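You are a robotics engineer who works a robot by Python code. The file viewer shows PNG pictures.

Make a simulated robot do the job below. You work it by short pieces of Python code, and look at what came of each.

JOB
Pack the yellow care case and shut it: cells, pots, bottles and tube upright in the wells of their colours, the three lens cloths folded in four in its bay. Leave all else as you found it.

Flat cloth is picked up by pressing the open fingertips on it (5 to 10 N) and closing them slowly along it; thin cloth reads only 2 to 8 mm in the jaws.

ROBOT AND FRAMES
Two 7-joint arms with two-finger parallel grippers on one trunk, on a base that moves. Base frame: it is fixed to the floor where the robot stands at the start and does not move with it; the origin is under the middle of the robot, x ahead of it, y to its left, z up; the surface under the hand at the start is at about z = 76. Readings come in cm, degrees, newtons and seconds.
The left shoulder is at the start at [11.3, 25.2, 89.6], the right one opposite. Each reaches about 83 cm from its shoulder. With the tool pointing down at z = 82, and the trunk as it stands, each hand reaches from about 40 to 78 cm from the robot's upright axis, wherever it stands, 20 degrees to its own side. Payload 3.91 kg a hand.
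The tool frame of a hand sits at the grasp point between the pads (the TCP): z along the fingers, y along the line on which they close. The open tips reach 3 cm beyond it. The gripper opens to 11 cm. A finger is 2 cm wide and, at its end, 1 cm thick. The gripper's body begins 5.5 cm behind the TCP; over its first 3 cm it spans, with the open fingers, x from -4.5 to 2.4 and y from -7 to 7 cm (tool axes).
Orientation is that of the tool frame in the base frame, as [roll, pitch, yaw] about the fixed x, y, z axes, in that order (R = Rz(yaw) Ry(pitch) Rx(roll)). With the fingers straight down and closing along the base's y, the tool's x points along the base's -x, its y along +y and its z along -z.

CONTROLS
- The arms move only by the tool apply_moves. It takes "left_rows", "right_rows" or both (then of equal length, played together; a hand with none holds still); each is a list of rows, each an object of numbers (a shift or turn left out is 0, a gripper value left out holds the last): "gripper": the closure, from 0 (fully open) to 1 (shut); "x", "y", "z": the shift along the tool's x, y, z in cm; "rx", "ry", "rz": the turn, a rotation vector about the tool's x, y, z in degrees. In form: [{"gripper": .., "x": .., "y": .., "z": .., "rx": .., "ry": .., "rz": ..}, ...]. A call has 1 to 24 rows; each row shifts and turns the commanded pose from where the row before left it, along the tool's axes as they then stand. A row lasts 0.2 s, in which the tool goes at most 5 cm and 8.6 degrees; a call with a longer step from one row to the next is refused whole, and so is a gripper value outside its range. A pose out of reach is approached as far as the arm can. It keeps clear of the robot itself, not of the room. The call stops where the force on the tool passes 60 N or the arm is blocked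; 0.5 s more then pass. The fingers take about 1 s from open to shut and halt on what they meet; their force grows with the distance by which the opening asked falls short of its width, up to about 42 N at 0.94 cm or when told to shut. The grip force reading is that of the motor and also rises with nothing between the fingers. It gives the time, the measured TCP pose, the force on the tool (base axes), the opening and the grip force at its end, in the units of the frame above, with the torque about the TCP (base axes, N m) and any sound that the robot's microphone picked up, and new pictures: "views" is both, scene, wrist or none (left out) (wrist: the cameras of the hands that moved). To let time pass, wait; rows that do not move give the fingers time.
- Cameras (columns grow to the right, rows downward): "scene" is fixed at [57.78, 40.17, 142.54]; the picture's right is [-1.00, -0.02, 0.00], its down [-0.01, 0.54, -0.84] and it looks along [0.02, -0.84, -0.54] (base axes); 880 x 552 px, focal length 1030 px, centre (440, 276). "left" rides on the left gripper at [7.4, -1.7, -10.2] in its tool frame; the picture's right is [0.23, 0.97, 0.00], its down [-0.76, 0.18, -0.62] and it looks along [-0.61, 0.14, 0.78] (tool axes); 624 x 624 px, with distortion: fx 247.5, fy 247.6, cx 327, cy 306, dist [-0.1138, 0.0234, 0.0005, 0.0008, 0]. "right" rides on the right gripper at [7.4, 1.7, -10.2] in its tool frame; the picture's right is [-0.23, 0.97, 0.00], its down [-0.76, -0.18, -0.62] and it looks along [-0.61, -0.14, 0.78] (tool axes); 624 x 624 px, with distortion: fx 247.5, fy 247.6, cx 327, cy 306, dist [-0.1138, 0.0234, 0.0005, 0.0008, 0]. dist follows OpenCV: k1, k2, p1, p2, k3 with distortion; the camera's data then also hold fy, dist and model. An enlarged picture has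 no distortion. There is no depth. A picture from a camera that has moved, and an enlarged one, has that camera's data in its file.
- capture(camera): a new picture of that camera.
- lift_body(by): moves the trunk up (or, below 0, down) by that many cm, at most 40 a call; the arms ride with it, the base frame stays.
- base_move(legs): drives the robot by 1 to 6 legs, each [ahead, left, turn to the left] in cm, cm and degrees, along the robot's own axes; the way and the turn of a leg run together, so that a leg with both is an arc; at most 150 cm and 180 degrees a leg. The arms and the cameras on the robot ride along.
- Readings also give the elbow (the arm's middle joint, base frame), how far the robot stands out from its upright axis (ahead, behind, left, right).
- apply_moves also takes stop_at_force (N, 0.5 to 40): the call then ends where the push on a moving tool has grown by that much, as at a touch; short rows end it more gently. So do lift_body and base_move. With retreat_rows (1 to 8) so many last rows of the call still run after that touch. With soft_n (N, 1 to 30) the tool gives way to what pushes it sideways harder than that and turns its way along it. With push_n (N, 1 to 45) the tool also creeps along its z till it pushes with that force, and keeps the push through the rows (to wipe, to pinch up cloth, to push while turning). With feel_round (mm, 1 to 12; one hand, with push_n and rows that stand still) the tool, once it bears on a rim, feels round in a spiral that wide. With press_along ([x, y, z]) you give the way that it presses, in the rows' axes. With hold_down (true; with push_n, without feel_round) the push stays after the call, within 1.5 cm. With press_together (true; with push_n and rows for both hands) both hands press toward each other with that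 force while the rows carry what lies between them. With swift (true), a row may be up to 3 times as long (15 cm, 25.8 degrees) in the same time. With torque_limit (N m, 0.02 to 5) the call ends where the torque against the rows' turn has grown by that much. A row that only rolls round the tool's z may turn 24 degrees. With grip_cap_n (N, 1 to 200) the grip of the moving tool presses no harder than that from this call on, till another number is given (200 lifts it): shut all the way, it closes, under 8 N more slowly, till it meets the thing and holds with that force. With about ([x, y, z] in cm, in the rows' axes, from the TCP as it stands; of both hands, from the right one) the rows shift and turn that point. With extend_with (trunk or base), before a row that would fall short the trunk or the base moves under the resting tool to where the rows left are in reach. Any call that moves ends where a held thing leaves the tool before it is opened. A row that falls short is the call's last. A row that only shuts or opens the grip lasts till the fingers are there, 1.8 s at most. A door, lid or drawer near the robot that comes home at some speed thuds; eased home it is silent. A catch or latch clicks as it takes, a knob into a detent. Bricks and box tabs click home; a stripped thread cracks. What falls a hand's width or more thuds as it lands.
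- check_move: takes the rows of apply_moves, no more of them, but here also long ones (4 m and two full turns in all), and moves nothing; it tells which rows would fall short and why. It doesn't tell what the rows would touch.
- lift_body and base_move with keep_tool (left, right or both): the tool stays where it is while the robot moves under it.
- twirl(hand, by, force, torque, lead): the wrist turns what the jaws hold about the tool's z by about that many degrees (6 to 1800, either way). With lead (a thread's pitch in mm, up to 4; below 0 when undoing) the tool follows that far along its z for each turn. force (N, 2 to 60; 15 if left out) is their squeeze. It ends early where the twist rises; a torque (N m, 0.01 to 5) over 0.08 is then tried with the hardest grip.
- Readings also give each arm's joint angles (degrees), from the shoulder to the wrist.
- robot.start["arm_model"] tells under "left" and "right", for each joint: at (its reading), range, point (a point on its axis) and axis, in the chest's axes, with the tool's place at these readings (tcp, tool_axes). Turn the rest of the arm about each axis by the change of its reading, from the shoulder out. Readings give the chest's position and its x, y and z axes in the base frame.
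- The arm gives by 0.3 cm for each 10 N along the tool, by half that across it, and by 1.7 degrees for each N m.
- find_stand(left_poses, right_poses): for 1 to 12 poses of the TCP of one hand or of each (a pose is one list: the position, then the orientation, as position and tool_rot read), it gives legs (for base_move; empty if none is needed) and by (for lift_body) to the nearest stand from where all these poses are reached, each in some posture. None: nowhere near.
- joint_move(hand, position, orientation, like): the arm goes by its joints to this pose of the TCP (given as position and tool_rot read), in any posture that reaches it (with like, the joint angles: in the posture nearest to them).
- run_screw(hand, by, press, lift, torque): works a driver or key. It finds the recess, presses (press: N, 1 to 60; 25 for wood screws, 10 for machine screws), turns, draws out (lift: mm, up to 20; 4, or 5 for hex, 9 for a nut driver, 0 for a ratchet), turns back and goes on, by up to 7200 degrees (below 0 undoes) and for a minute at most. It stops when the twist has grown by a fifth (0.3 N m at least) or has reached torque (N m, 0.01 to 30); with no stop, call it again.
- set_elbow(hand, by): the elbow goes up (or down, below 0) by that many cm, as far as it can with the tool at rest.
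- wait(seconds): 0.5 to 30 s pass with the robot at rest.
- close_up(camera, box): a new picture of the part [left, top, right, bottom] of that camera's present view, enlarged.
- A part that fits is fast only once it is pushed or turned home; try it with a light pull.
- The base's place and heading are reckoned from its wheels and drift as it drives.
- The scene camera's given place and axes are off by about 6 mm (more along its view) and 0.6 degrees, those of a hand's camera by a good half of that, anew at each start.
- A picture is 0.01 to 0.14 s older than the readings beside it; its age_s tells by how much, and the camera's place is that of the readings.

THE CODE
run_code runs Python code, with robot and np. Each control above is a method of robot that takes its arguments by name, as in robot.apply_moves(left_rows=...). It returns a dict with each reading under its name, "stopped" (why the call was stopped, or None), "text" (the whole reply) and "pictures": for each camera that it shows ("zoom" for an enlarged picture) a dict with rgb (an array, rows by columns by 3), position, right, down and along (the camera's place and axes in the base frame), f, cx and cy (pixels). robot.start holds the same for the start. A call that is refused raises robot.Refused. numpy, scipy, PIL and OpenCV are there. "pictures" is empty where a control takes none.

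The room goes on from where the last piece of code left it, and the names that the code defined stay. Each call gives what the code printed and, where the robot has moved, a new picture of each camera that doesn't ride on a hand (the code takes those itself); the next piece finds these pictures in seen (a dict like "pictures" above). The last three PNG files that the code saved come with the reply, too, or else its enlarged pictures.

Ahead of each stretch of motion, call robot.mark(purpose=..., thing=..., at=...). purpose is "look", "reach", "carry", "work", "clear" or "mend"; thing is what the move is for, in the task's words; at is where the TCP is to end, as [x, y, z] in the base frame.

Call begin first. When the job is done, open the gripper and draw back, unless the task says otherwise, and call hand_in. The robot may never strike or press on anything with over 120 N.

Request:
begin()

```text
The code runs in /workdir/runs/start0.
time_s: 0.0
left_position: [49.48, 0.29, 105.29]
left_tool_rot: [-179.9, -0.6, -179.9]
left_contact_force: [0.0, 0.0, 0.0]
left_ft_torque: [0.0, 0.0, 0.0]
left_gripper_width: 11.0
left_grasp_force: 0.0
left_joint angles: [167.8, 4.7, -80.0, 64.5, 120.7, -115.2, 70.3]
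left_elbow: [37.91, 25.0, 109.89]
right_position: [38.06, -41.1, 111.53]
right_tool_rot: [-180.0, -0.4, 179.7]
right_contact_force: [0.0, 0.0, 0.0]
right_ft_torque: [0.0, 0.0, 0.0]
right_gripper_width: 11.0
right_grasp_force: 0.0
right_joint angles: [46.9, 139.1, 22.9, 84.5, 142.0, -114.8, 14.9]
right_elbow: [11.61, -46.09, 115.68]
trunk travel left (down, up): [-15.9, 35.5]
robot x, y, heading: [-0.23, 0.1, 0.1]
stands out: [54.0, 32.0, 32.0, 54.0]
chest position: [9.82, 0.01, 90.96]
chest axes: [[0.7501, 0.0, -0.6613], [0.0, 1.0, 0.0], [0.6613, 0.0, 0.7501]]
at 0 s; pictures: scene
```

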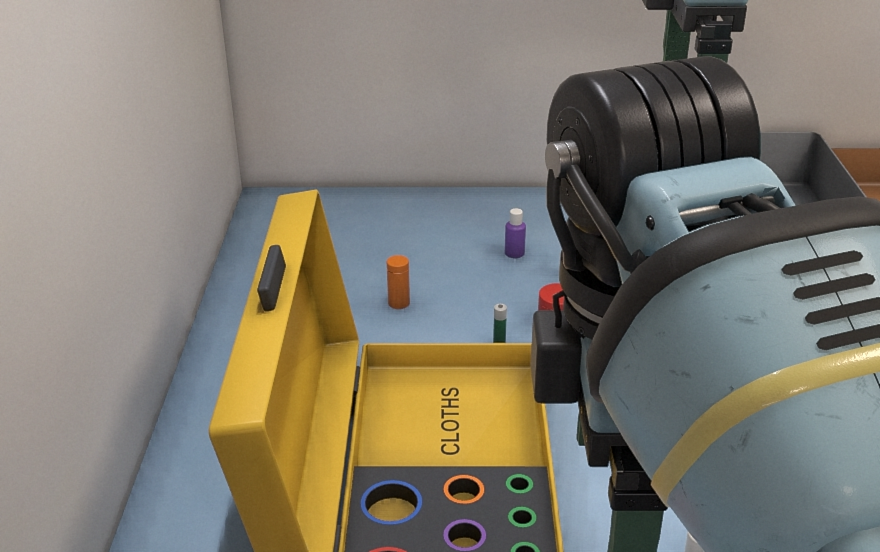

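```python
from PIL import Image
import cv2, json
print(robot.start.keys())
for k,v in robot.start.items():
    if k not in ('pictures','text'): print(k, v)
l=robot.capture(camera='left'); r=robot.capture(camera='right')
print(l['text'])
for n,p in (('l',l['pictures']['left']),('r',r['pictures']['right'])):
    print({k:v for k,v in p.items() if k!='rgb'})
    Image.fromarray(p['rgb']).resize((1248,1248),Image.LANCZOS).save(n+'.png')
```

```text
dict_keys(['stopped', 'text', 'time_s', 'left_position', 'left_tool_rot', 'left_contact_force', 'left_ft_torque', 'left_gripper_width', 'left_grasp_force', 'left_joint angles', 'left_elbow', 'right_position', 'right_tool_rot', 'right_contact_force', 'right_ft_torque', 'right_gripper_width', 'right_grasp_force', 'right_joint angles', 'right_elbow', 'trunk travel left (down, up)', 'robot x, y, heading', 'stands out', 'chest position', 'chest axes', 'pictures', 'arm_model'])
stopped None
time_s 0.0
left_position [49.48, 0.29, 105.29]
left_tool_rot [-179.9, -0.6, -179.9]
left_contact_force [0.0, 0.0, 0.0]
left_ft_torque [0.0, 0.0, 0.0]
left_gripper_width 11.0
left_grasp_force 0.0
left_joint angles [167.8, 4.7, -80.0, 64.5, 120.7, -115.2, 70.3]
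left_elbow [37.91, 25.0, 109.89]
right_position [38.06, -41.1, 111.53]
right_tool_rot [-180.0, -0.4, 179.7]
right_contact_force [0.0, 0.0, 0.0]
right_ft_torque [0.0, 0.0, 0.0]
right_gripper_width 11.0
right_grasp_force 0.0
right_joint angles [46.9, 139.1, 22.9, 84.5, 142.0, -114.8, 14.9]
right_elbow [11.61, -46.09, 115.68]
trunk travel left (down, up) [-15.9, 35.5]
robot x, y, heading [-0.23, 0.1, 0.1]
stands out [54.0, 32.0, 32.0, 54.0]
chest position [9.82, 0.01, 90.96]
chest axes [[0.7501, 0.0, -0.6613], [0.0, 1.0, 0.0], [0.6613, 0.0, 0.7501]]
arm_model {'left': {'at': [167.82, 4.66, -80.03, 64.47, 120.67, -115.17, 70.31], 'range': [[-66.0, 170.0], [-23.0, 147.0], [-147.0, 147.0], [2.0, 144.0], [-164.0, 164.0], [-115.0, 115.0], [-172.0, 172.0]], 'point': [[2.0, 18.2, 0.0], [2.0, 25.2, 0.0], [4.1, 26.01, 9.73], [8.54, 24.96, 32.77], [8.84, 18.08, 40.4], [7.87, 0.31, 51.34], [11.46, 0.3, 47.18]], 'axis': [[0.0, -1.0, 0.0], [-0.9775, 0.0, 0.2109], [-0.2102, -0.0812, -0.9743], [0.9657, -0.1726, -0.194], [0.0469, 0.8507, -0.5235], [-0.7123, -0.3389, -0.6146], [-0.6538, 0.0016, 0.7567]], 'slides': [False, False, False, False, False, False, False], 'tcp': [20.29, 0.28, 36.96], 'tool_axes': [[-0.7567, -0.0022, -0.6538], [-0.0006, 1.0, -0.0027], [0.6538, -0.0016, -0.7567]]}, 'right': {'at': [46.9, 139.12, 22.87, 84.46, 141.97, -114.76, 14.89], 'range': [[-66.0, 170.0], [-23.0, 147.0], [-147.0, 147.0], [2.0, 144.0], [-164.0, 164.0], [-115.0, 115.0], [-172.0, 172.0]], 'point': [[2.0, -18.2, 0.0], [2.0, -25.2, 0.0], [-3.51, -31.73, 5.16], [-15.04, -46.1, 19.73], [-13.0, -45.88, 29.81], [-4.88, -41.09, 48.45], [-1.28, -41.09, 44.3]], 'axis': [[0.0, -1.0, 0.0], [-0.6833, 0.0, -0.7301], [-0.5521, -0.6544, 0.5167], [-0.7058, 0.6967, 0.1283], [0.3885, 0.2293, 0.8925], [0.191, -0.9676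, 0.1654], [0.6558, 0.0004, -0.7549]], 'slides': [False, False, False, False, False, False, False], 'tcp': [7.58, -41.09, 34.1], 'tool_axes': [[-0.7549, 0.0045, -0.6558], [0.0032, 1.0, 0.0033], [0.6558, 0.0004, -0.7549]]}}
taken
{'position': array([ 42.11,  -1.45, 115.49]), 'right': array([-2.295e-01,  9.733e-01,  9.000e-04]), 'down': array([0.7671, 0.1804, 0.6157]), 'along': array([ 0.5991,  0.142 , -0.788 ]), 'f': 247.5, 'cx': 327.0, 'cy': 306.0, 'fy': 247.6, 'dist': array([-0.1138,  0.0234,  0.0005,  0.0008,  0.    ]), 'model': 'radial', 'age_s': 0.118}
{'position': array([ 30.75, -39.36, 121.77]), 'right': array([ 0.2314,  0.9728, -0.0011]), 'down': array([ 0.7651, -0.1813,  0.6179]), 'along': array([ 0.6009, -0.1439, -0.7862]), 'f': 247.5, 'cx': 327.0, 'cy': 306.0, 'fy': 247.6, 'dist': array([-0.1138,  0.0234,  0.0005,  0.0008,  0.    ]), 'model': 'radial', 'age_s': 0.101}
at 0 s; pictures: l.png, r.png
```

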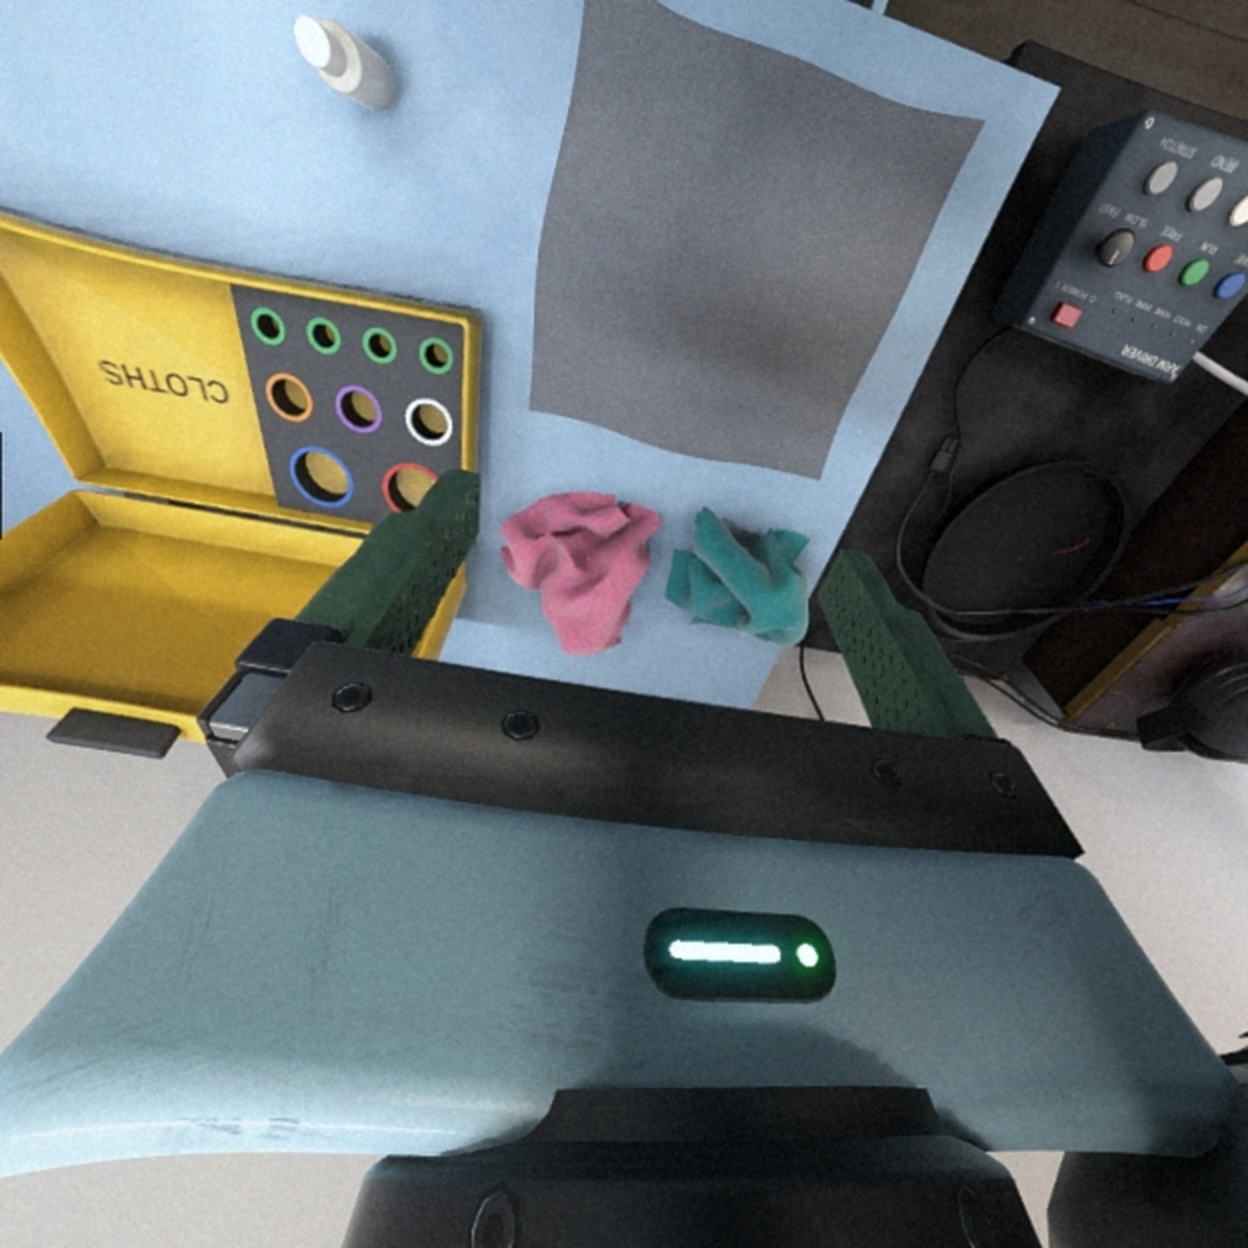

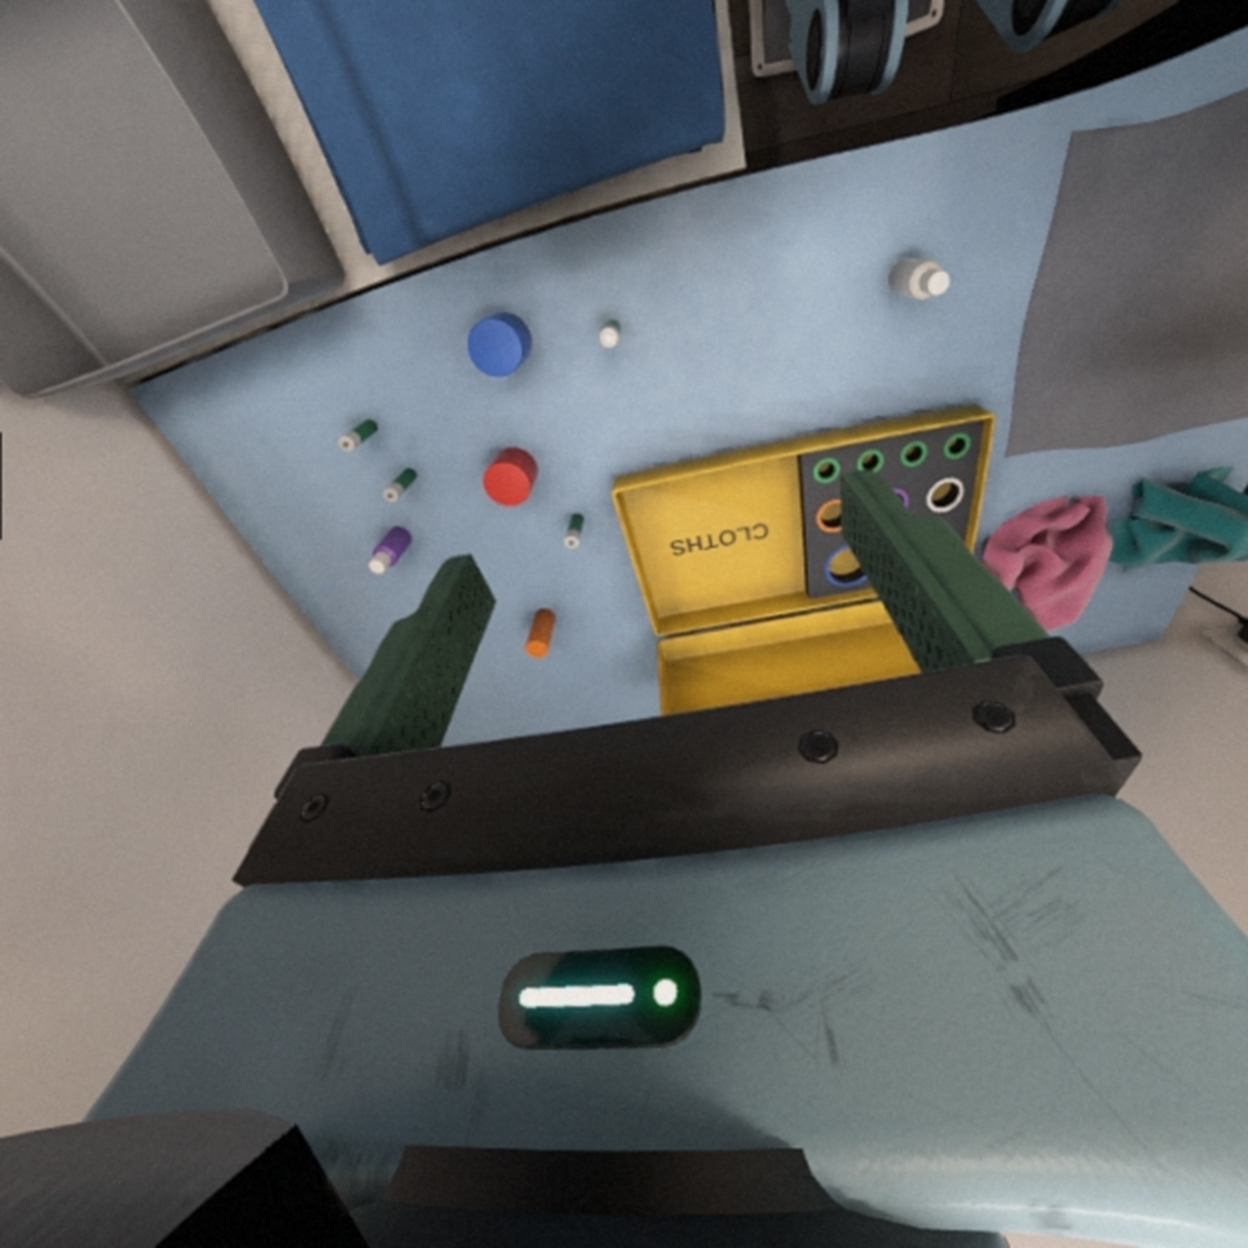

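```python
from scipy.spatial.transform import Rotation as Rot
from PIL import ImageDraw
def camR(p): return np.array([p['right'],p['down'],p['along']],float)
def camK(p): return np.array([[p['f'],0,p['cx']],[0,p.get('fy',p['f']),p['cy']],[0,0,1]],float)
def camD(p):
    d=p.get('dist',None)
    return np.zeros(5) if d is None else np.array(d,float)
def ray(p,u,v):
    xy=cv2.undistortPointsIter(np.array([[[u,v]]],float),camK(p),camD(p),None,None,(cv2.TERM_CRITERIA_COUNT|cv2.TERM_CRITERIA_EPS,100,1e-9))[0,0]
    d=camR(p).T@np.array([xy[0],xy[1],1.0]); return d/np.linalg.norm(d)
def onz(p,u,v,z):
    d=ray(p,u,v); o=np.array(p['position'],float); return o+d*(z-o[2])/d[2]
def proj(p,P):
    P=np.atleast_2d(np.array(P,float)); c=(P-np.array(p['position']))@camR(p).T
    x=c[:,0]/c[:,2]; y=c[:,1]/c[:,2]; k1,k2,p1,p2,k3=camD(p); r2=x*x+y*y
    s=1+k1*r2+k2*r2**2+k3*r2**3
    xd=x*s+2*p1*x*y+p2*(r2+2*x*x); yd=y*s+p1*(r2+2*y*y)+2*p2*x*y
    K=camK(p); uv=np.stack([K[0,0]*xd+K[0,2],K[1,1]*yd+K[1,2]],1)
    uv[c[:,2]<=0]=-1e4
    return uv
def tri(obs):
    A=np.zeros((3,3)); b=np.zeros(3); L=[]
    for p,u,v in obs:
        d=ray(p,u,v); o=np.array(p['position'],float); M=np.eye(3)-np.outer(d,d); A+=M; b+=M@o; L.append((M,o))
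    X=np.linalg.solve(A,b); return X,[round(float(np.linalg.norm(M@(X-o))),2) for M,o in L]
def ortho(p,z,x0,x1,y0,y1,s=12,name=None,grid=5,marks=()):
    # picture: up = +x, left = +y
    H=int((x1-x0)*s); W=int((y1-y0)*s)
    X=x1-(np.arange(H)+.5)/s; Y=y1-(np.arange(W)+.5)/s
    XX,YY=np.meshgrid(X,Y,indexing='ij')
    uv=proj(p,np.stack([XX.ravel(),YY.ravel(),np.full(XX.size,z)],1)).astype(np.float32)
    im=cv2.remap(p['rgb'],uv[:,0].reshape(H,W),uv[:,1].reshape(H,W),cv2.INTER_CUBIC)
    if name:
        I=Image.fromarray(im); d=ImageDraw.Draw(I,'RGBA')
        if grid:
            for x in np.arange(np.ceil(x0/grid)*grid,x1+.01,grid):
                d.line([(0,(x1-x)*s),(W,(x1-x)*s)],fill=(255,255,255,70)); d.text((2,(x1-x)*s+1),'%g'%x,fill=(255,0,0,255))
            for y in np.arange(np.ceil(y0/grid)*grid,y1+.01,grid):
                d.line([((y1-y)*s,0),((y1-y)*s,H)],fill=(255,255,255,70)); d.text(((y1-y)*s+2,2),'%g'%y,fill=(255,0,0,255))
        for m in marks:
            u=(y1-m[1])*s; v=(x1-m[0])*s; d.line([(u-5,v),(u+5,v)],fill=(255,0,0,255)); d.line([(u,v-5),(u,v+5)],fill=(255,0,0,255))
        I.save(name)
    return im
L0=l['pictures']['left']; R0=r['pictures']['right']; S0=robot.start['pictures']['scene']
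ortho(L0,76,20,90,-50,50,12,'a.png'); ortho(R0,76,20,90,-75,25,12,'b.png')
Image.fromarray(S0['rgb']).resize((1760,1104),Image.LANCZOS).save('c.png')
```

```text
at 0 s; pictures: a.png, b.png, c.png
```

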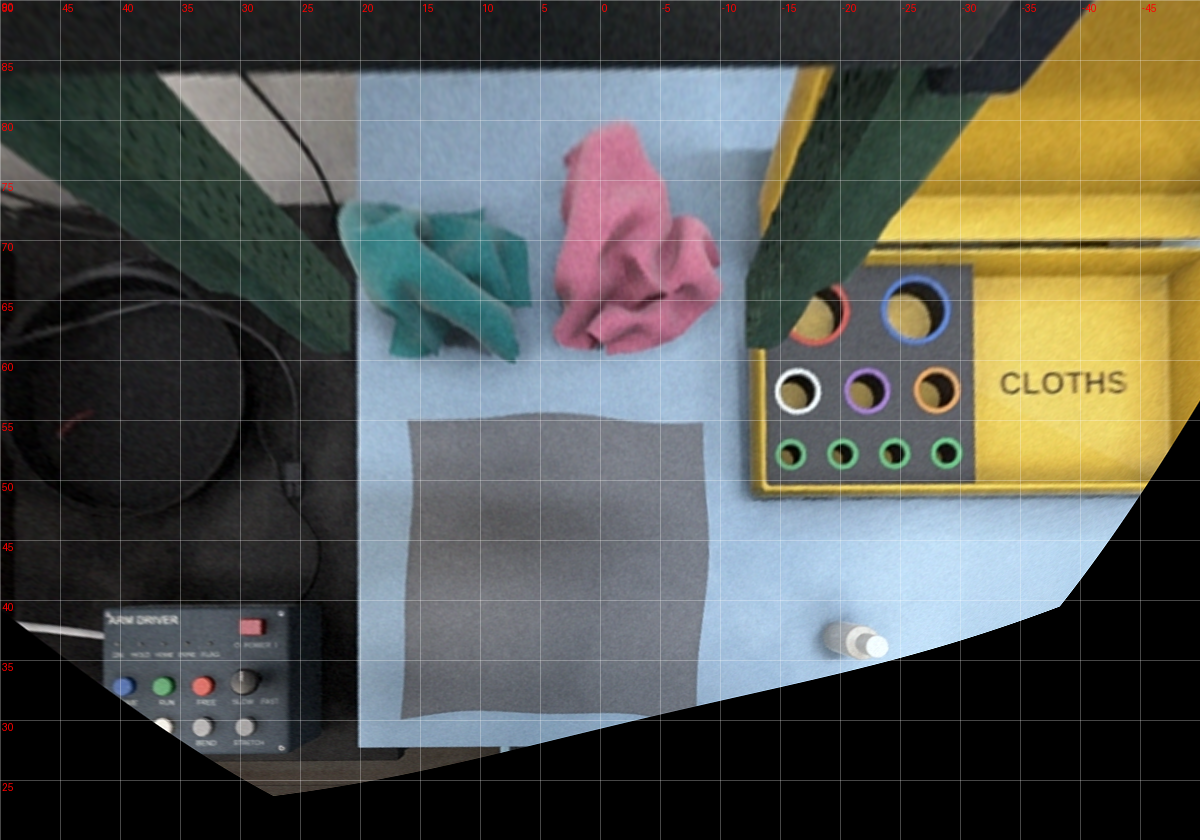

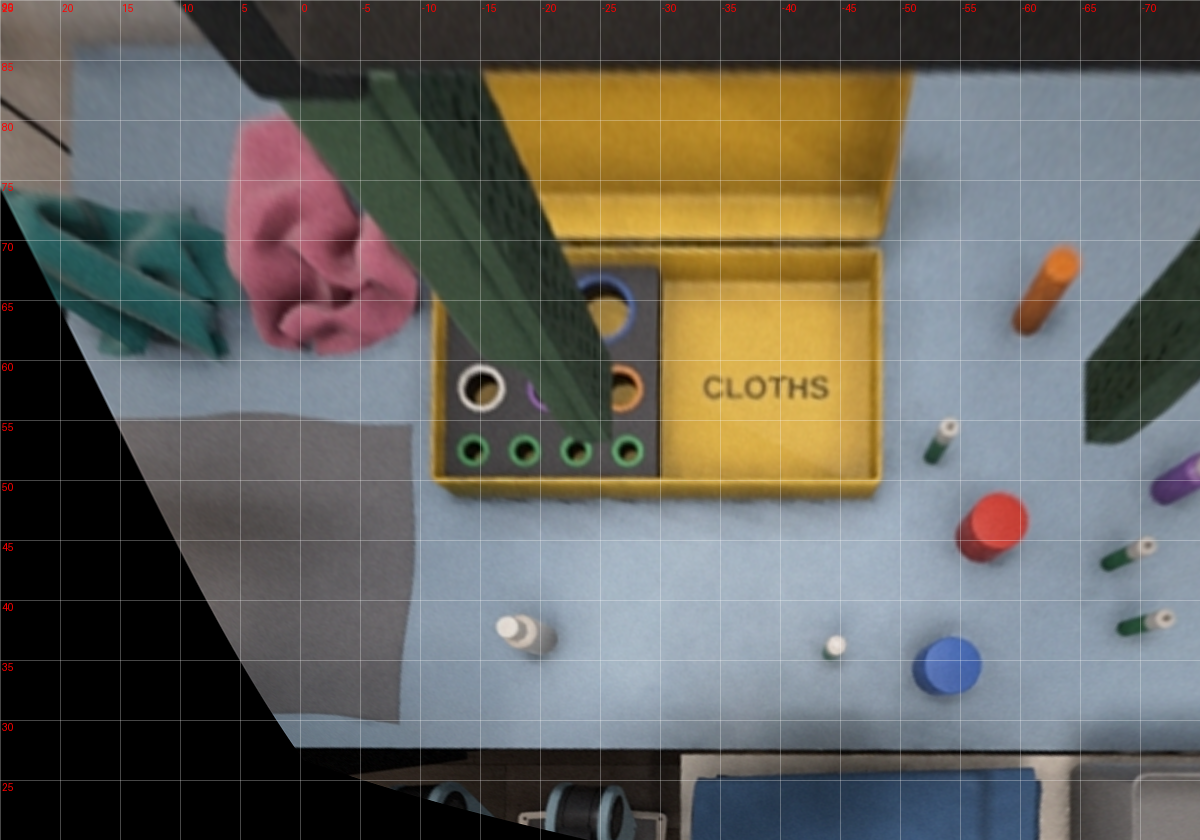

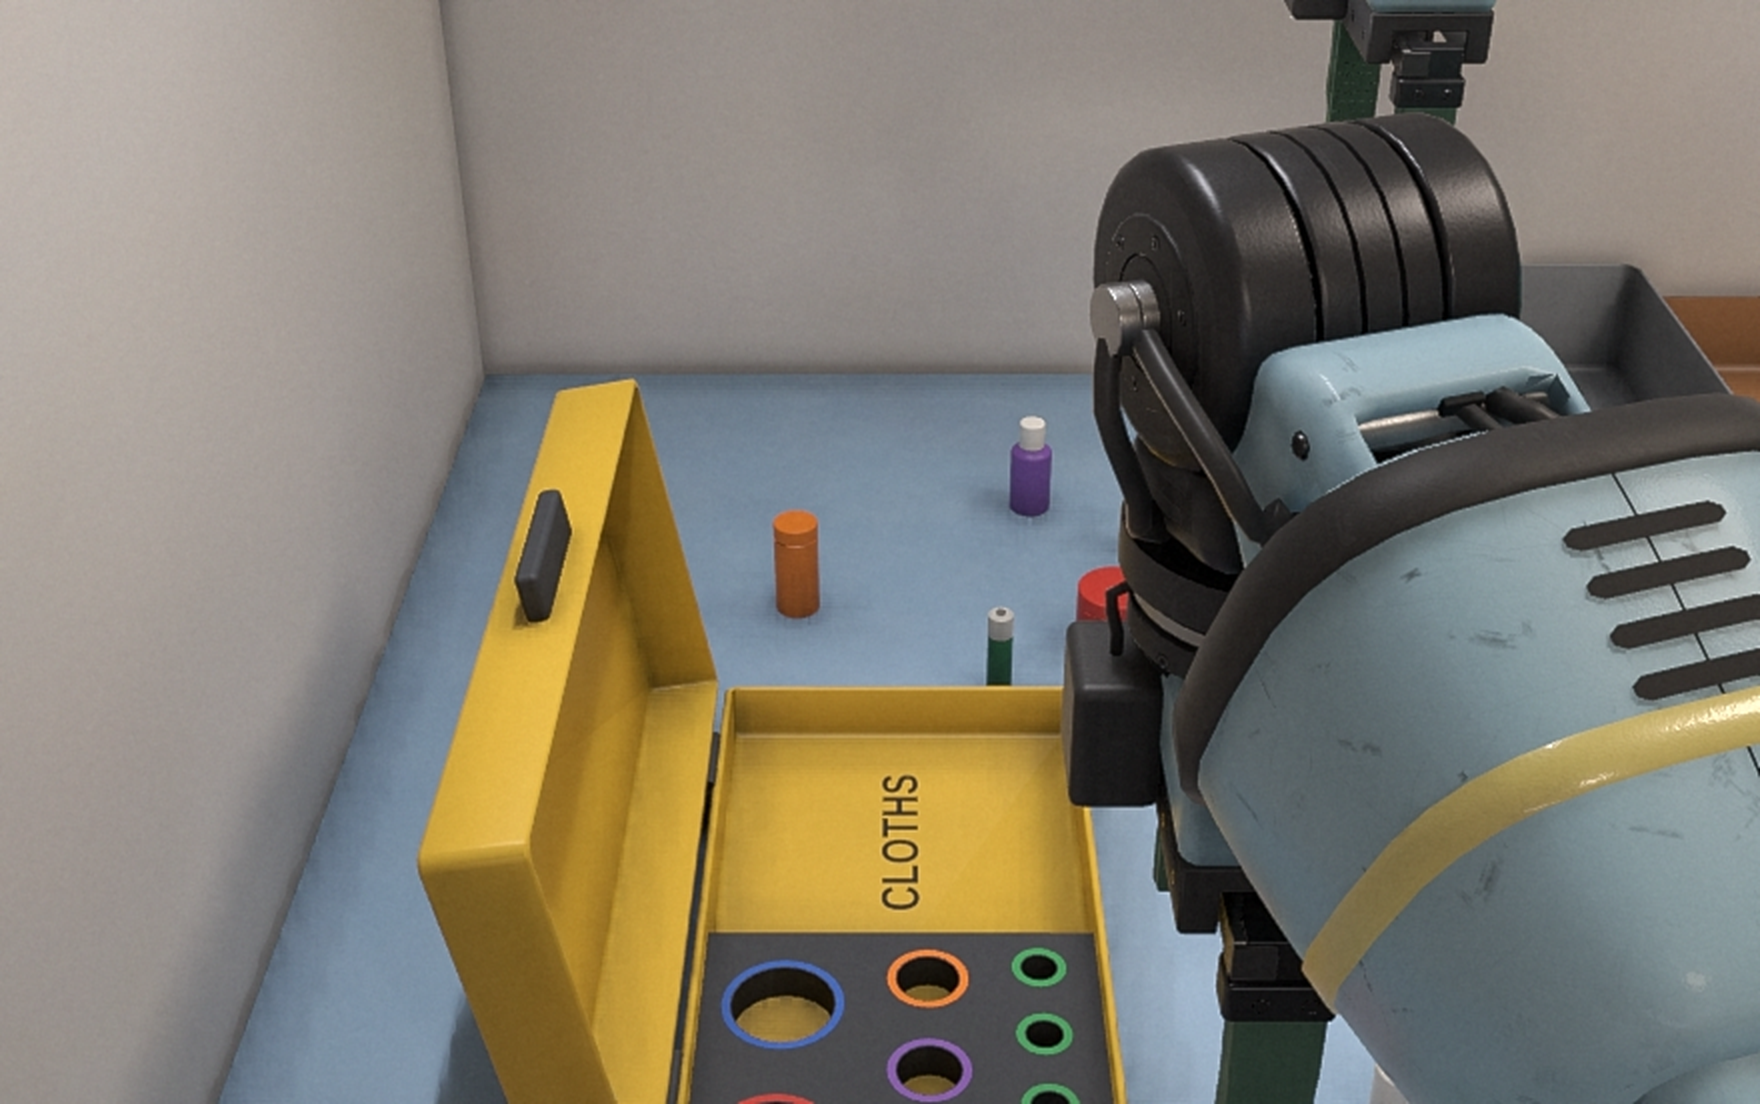

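```python
def zoom(cam,box,name=None):
    z=robot.close_up(camera=cam,box=[int(b) for b in box]); p=z['pictures']['zoom']
    if name: Image.fromarray(p['rgb']).save(name)
    return p
zc=zoom('left',[235,215,425,345],'a.png')
print({k:v for k,v in zc.items() if k!='rgb'}, zc['rgb'].shape)
zw=zoom('left',[105,130,255,280],'b.png')
zr=zoom('right',[160,140,340,340],'c.png')
```

```text
{'position': array([ 42.11,  -1.45, 115.49]), 'right': array([-2.295e-01,  9.733e-01,  9.000e-04]), 'down': array([0.7671, 0.1804, 0.6157]), 'along': array([ 0.5991,  0.142 , -0.788 ]), 'f': 786.7, 'cx': 302.2, 'cy': 398.3, 'age_s': 0.118} (624, 624, 3)
at 0 s; pictures: a.png, b.png, c.png
```

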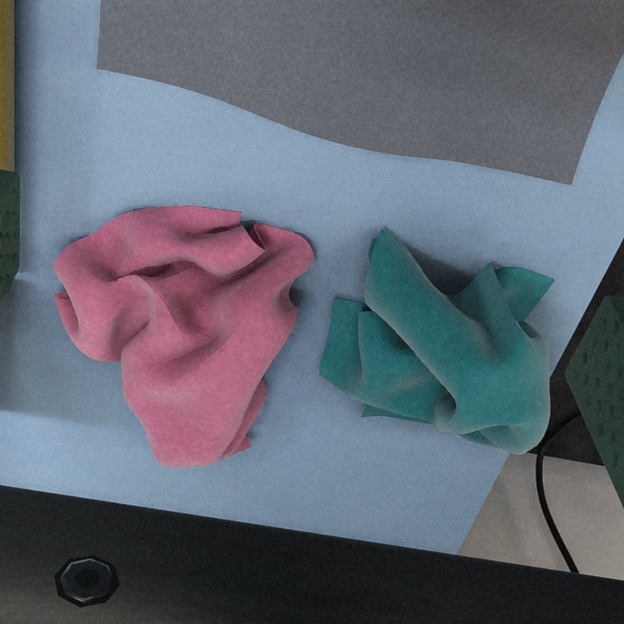

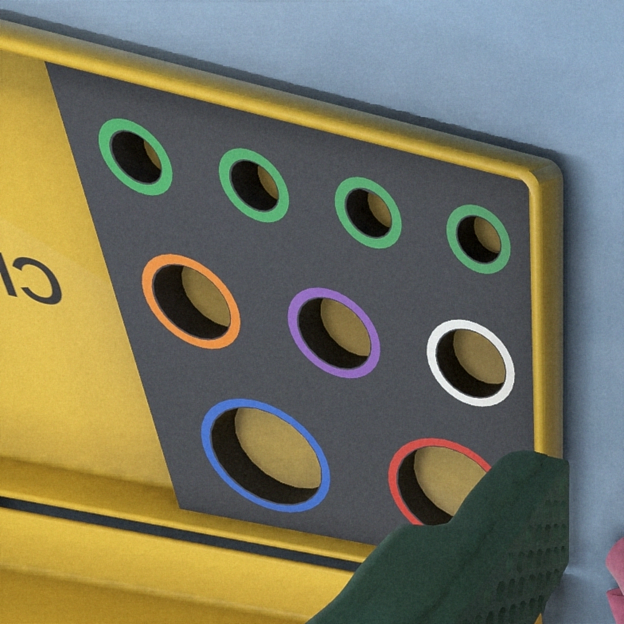

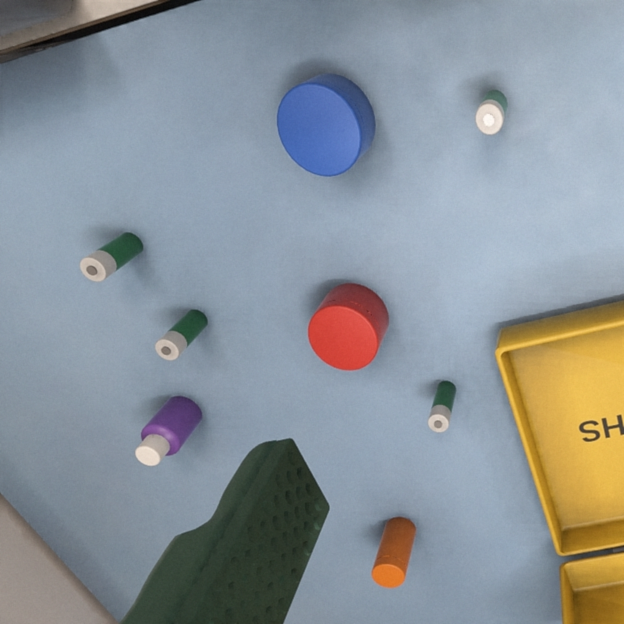

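```python
def zoom_at(cam,P,half,base,name=None):
    uv=proj(base,P)[0]; Wd=base['rgb'].shape[1]; Hd=base['rgb'].shape[0]
    hx=half*(Wd/Hd)
    b=[uv[0]-hx,uv[1]-half,uv[0]+hx,uv[1]+half]
    if b[0]<0: b[2]-=b[0]; b[0]=0
    if b[1]<0: b[3]-=b[1]; b[1]=0
    if b[2]>Wd: b[0]-=b[2]-Wd; b[2]=Wd
    if b[3]>Hd: b[1]-=b[3]-Hd; b[3]=Hd
    return zoom(cam,b,name)
zwr=zoom_at('right',[56,-21,78.5],60,R0)
zws=zoom_at('scene',[57,-26,78.5],70,S0)
ims=[ortho(p,78.6,46,70,-34,-10,25) for p in (zw,zwr,zws)]
Image.fromarray(np.hstack(ims)).save('a.png')
Image.fromarray(zws['rgb']).save('b.png')
```

```text
at 0 s; pictures: a.png, b.png
```

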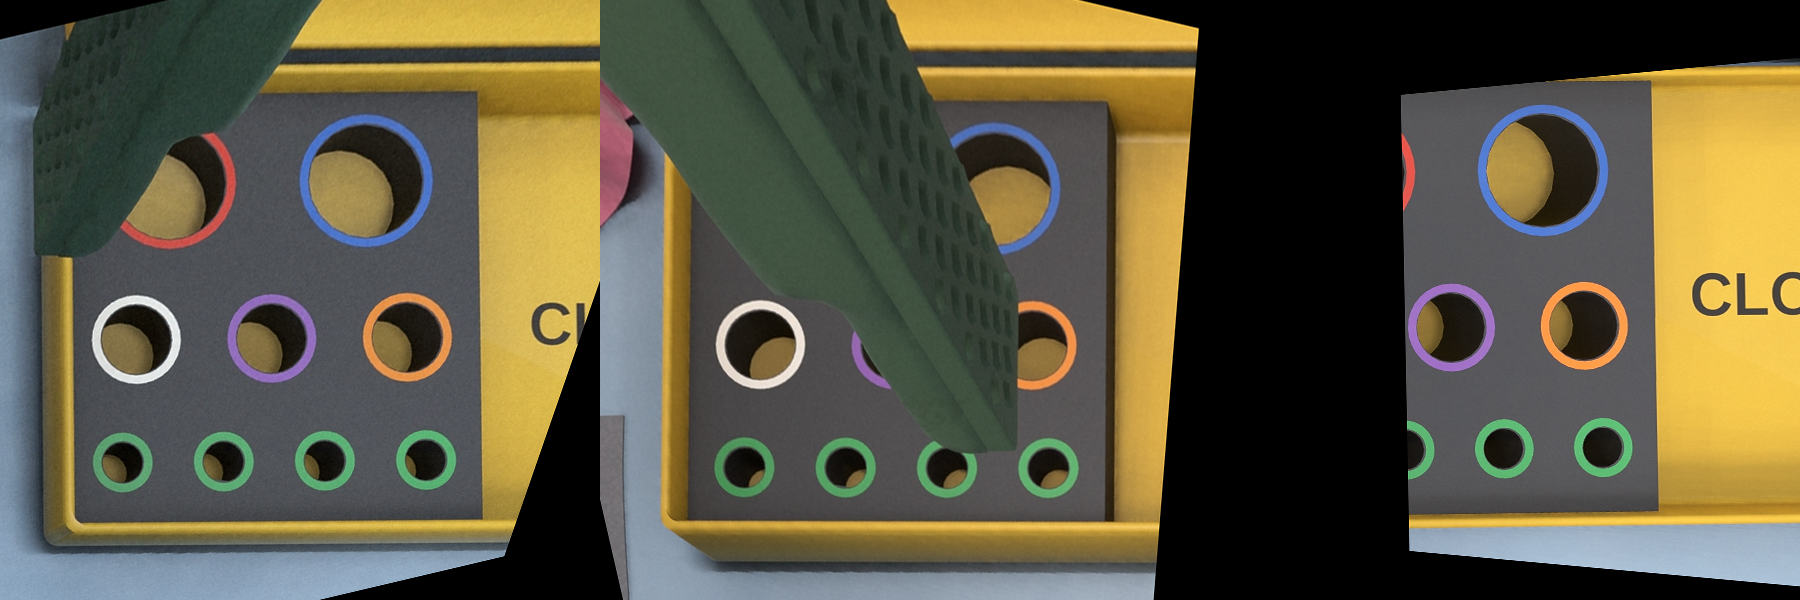

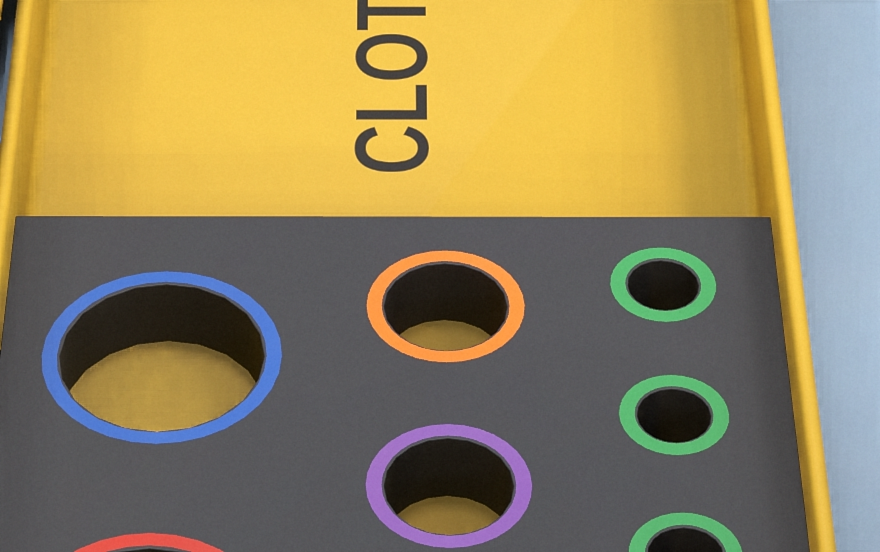

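```python
items0={'cellA':(35.7,-44.3),'cellB':(52,-52.7),'cellC':(43,-67.5),'cellD':(37.6,-69),'red':(45.3,-57),'blue':(34.3,-53.3),'purple':(49.3,-72.3),'orange':(63.2,-60.7),'white':(36.8,-20)}
Zr={}
tiles=[]
for k,(x,y) in items0.items():
    p=zoom_at('right',[x,y,78.5],24,R0); Zr[k]=p
    tiles.append(cv2.resize(p['rgb'],(468,468),interpolation=cv2.INTER_AREA)); print(k,p['f'],p['rgb'].shape)
Image.fromarray(np.vstack([np.hstack(tiles[i*3:i*3+3]) for i in range(3)])).save('a.png')
zs1=zoom('scene',[360,190,600,340],'b.png')
zs2=zoom('scene',[190,170,590,552],'c.png')
```

```text
cellA 2836.4 (624, 624, 3)
cellB 3145.3 (624, 624, 3)
cellC 2801.4 (624, 624, 3)
cellD 2651.8 (624, 624, 3)
red 3025.5 (624, 624, 3)
blue 2757.6 (624, 624, 3)
purple 2846.6 (624, 624, 3)
orange 3145.3 (624, 624, 3)
white 2513.3 (624, 624, 3)
at 0 s; pictures: a.png, b.png, c.png
```

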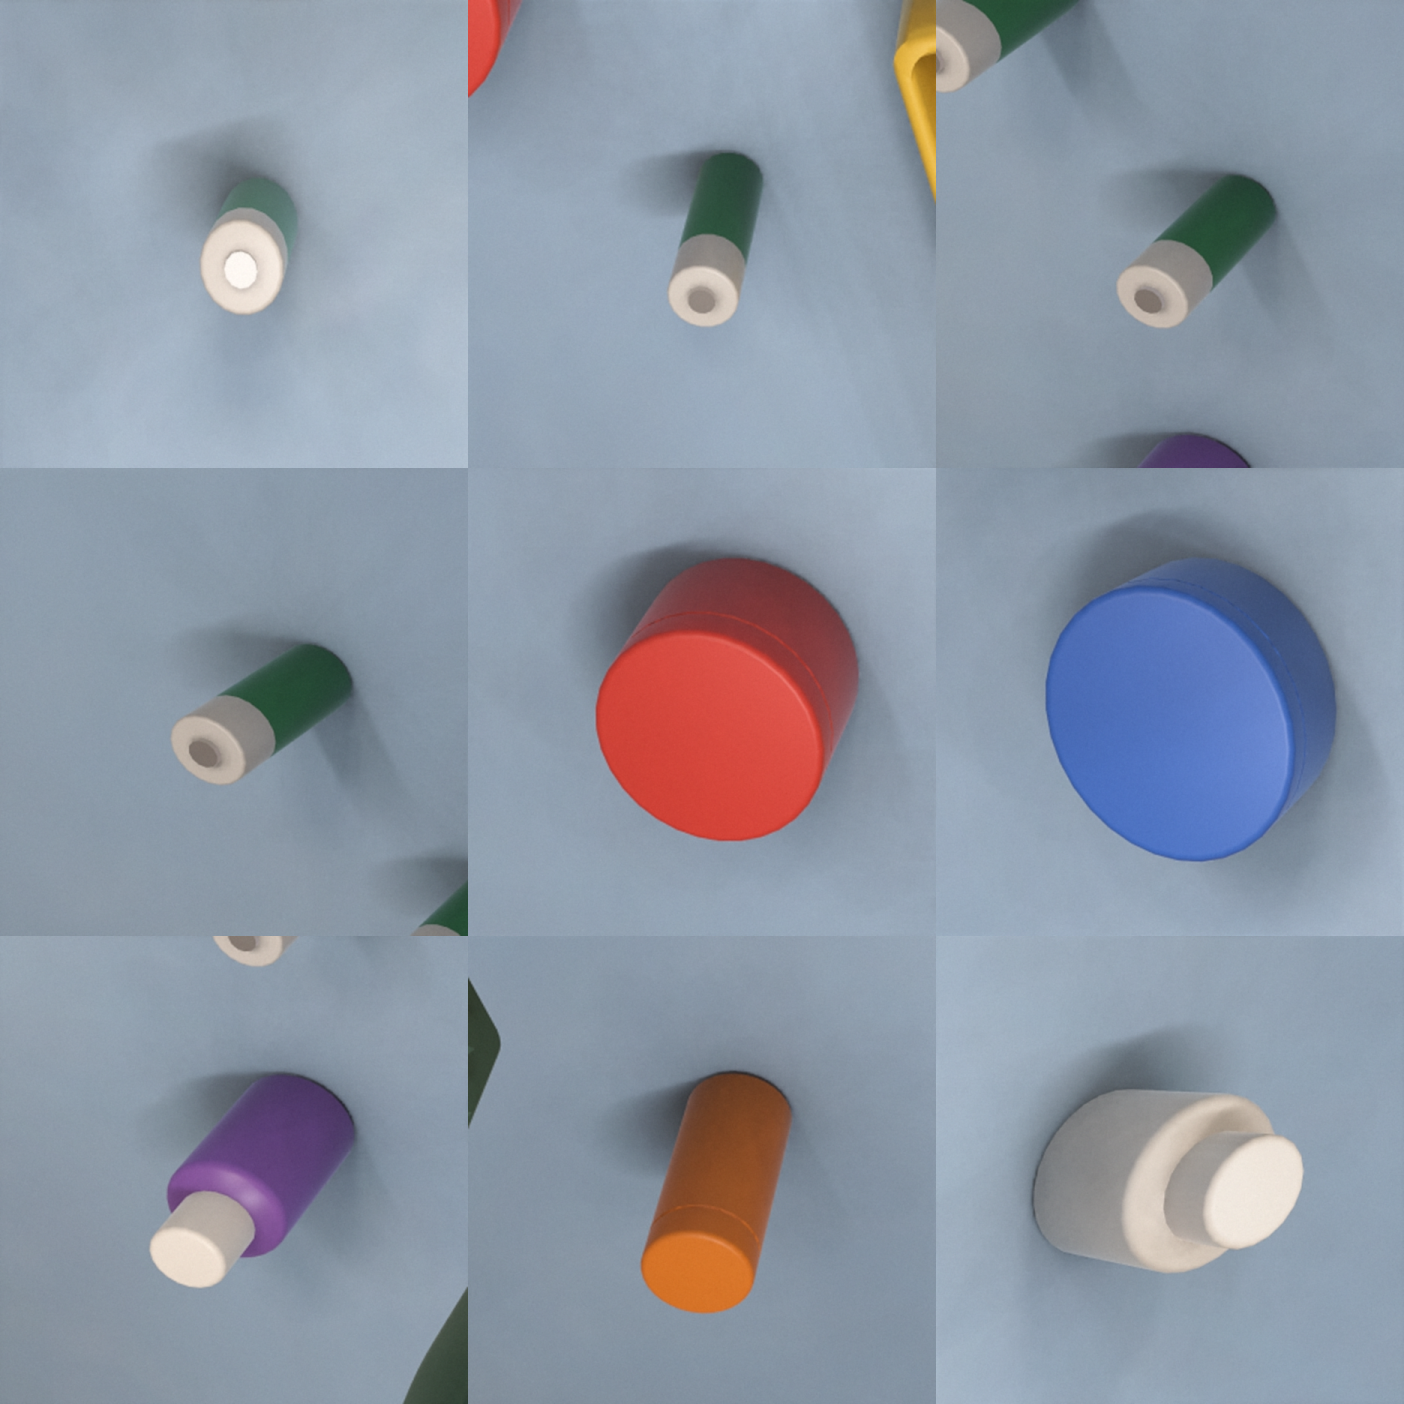

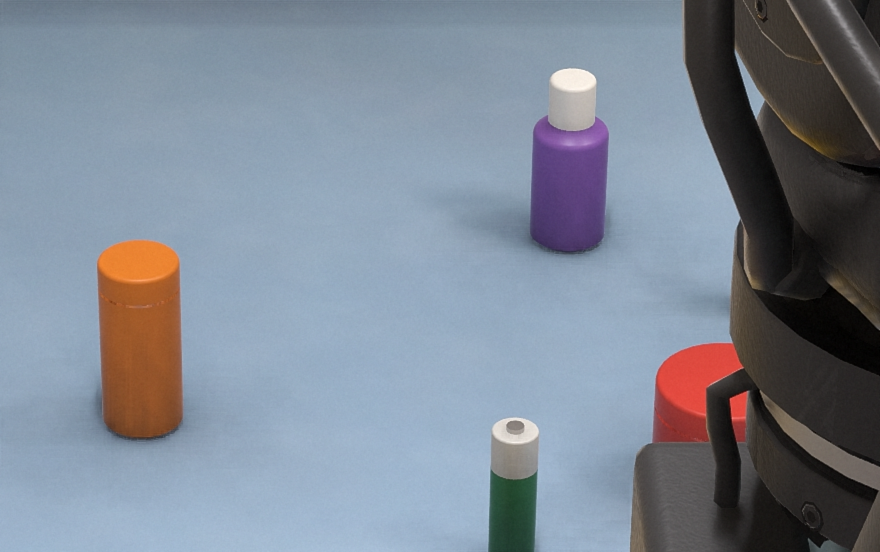

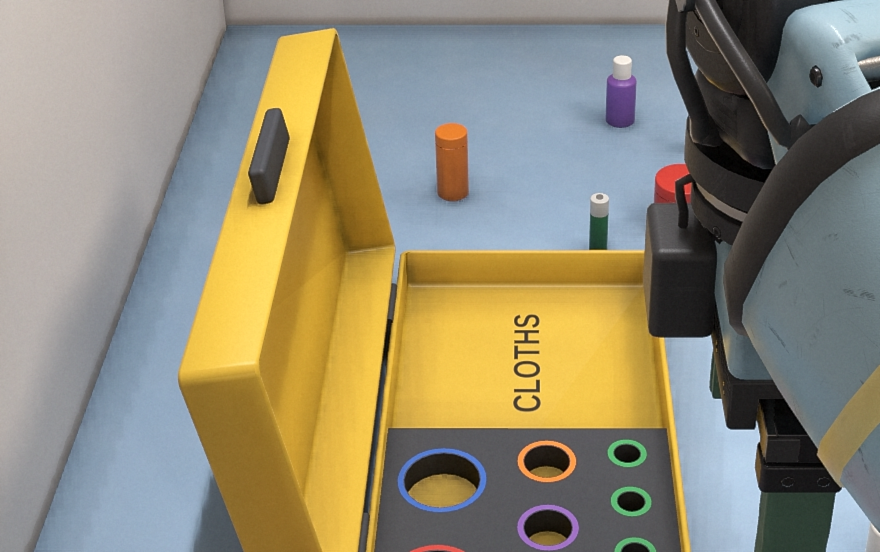

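```python
def T(k,u,v):
    i=list(items0).index(k); return (Zr[k],(u-468*(i%3))*624/468,(v-468*(i//3))*624/468)
print('orange top',tri([T('orange',697,1272),(zs1,138.5,262)]))
print('purple top',tri([T('purple',187,1257),(zs1,572.5,80.5)]))
print('cellB top',tri([T('cellB',703,296),(zs1,514.5,429)]))
print('white top',tri([T('white',1254,1191),(L0,311/2,42/2)]))
print('orange base',tri([T('orange',739,1110),(zs1,143,415)]))
print('purple base',tri([T('purple',301,1120),(zs1,567,233)]))
print('gray corner',tri([(L0,529/2,409/2),(R0,1006/2,456/2)]))
print('case corner FL',tri([(L0,474/2,316/2),(R0,992/2,415/2)]))
print('case corner BR',tri([(L0,86/2,481/2),(R0,658/2,633/2),(zs2,402,255)]))
print('lid corner R',tri([(L0,78/2,492/2),(R0,660/2,642/2),(zs2,394,247)]))
print('tab',tri([(L0,(47+165)/4,(741+755)/4),(zs2,(268+251)/2,(110+174)/2)]))
print('lid top L',tri([(L0,78/2,492/2),(R0,660/2,642/2),(zs2,394,247)]))
for z in (75.3,75.6,76):
  print(z,[ (k,np.round(onz(*T(k,u,v),z+h),2)[:2].tolist()) for k,u,v,h in [('cellA',243,267,4.9),('cellB',703,296,4.9),('cellC',1152,297,4.9),('cellD',209,750,4.9)]])
for P in ([35.7,-44.3,80.5],[34.3,-53.3,79],[36.8,-20,81],[37.6,-69,80.5],[49.3,-72.3,81],[63.2,-60.7,81],[51.3,-15,81],[62.7,-17,80]):
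    f=robot.find_stand(right_poses=[P+[180,0,180]]); print(P,f['text'])
```

```text
orange top (array([ 64.76966112, -61.35394317,  79.76780118]), [0.26, 0.26])
purple top (array([ 50.42451355, -74.15249248,  79.24921523]), [0.14, 0.14])
cellB top (array([ 52.98377735, -53.13481641,  78.92054462]), [0.04, 0.04])
white top (array([ 36.95272527, -19.98929816,  81.72744226]), [0.05, 0.05])
orange base (array([ 64.70044875, -61.40862877,  73.77369662]), [0.15, 0.15])
purple base (array([ 50.3267929 , -73.98221604,  73.11525479]), [0.05, 0.05])
gray corner (array([54.97593811, -8.62499563, 75.26076578]), [0.01, 0.01])
case corner FL (array([ 48.77749309, -12.55302154,  78.24110692]), [0.31, 0.31])
case corner BR (array([ 67.67444522, -47.66018718,  77.64196153]), [0.28, 0.06, 0.28])
lid corner R (array([ 68.2314543 , -47.54779764,  78.62349971]), [0.4, 0.06, 0.42])
tab (array([ 73.12537474, -29.68401837,  98.84672063]), [0.39, 0.39])
lid top L (array([ 68.2314543 , -47.54779764,  78.62349971]), [0.4, 0.06, 0.42])
75.3 [('cellA', [35.81, -44.15]), ('cellB', [52.36, -52.74]), ('cellC', [43.36, -67.69]), ('cellD', [37.85, -69.06])]
75.6 [('cellA', [35.77, -44.12]), ('cellB', [52.2, -52.65]), ('cellC', [43.26, -67.49]), ('cellD', [37.8, -68.84])]
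76 [('cellA', [35.72, -44.07]), ('cellB', [51.99, -52.52]), ('cellC', [43.14, -67.21]), ('cellD', [37.74, -68.56])]
[35.7, -44.3, 80.5] legs: []
by: 0.0
[34.3, -53.3, 79] legs: []
by: 0.0
[36.8, -20, 81] legs: []
by: 0.0
[37.6, -69, 80.5] legs: []
by: 0.0
[49.3, -72.3, 81] legs: [[7.5, -7.5, 0.0]]
by: 0.0
[63.2, -60.7, 81] legs: [[7.5, -7.5, 0.0], [0.0, 0.0, 15.0]]
by: 0.0
[51.3, -15, 81] legs: []
by: 0.0
[62.7, -17, 80] legs: [[0.0, 0.0, 15.0]]
by: 0.0
at 0 s; pictures: scene
```

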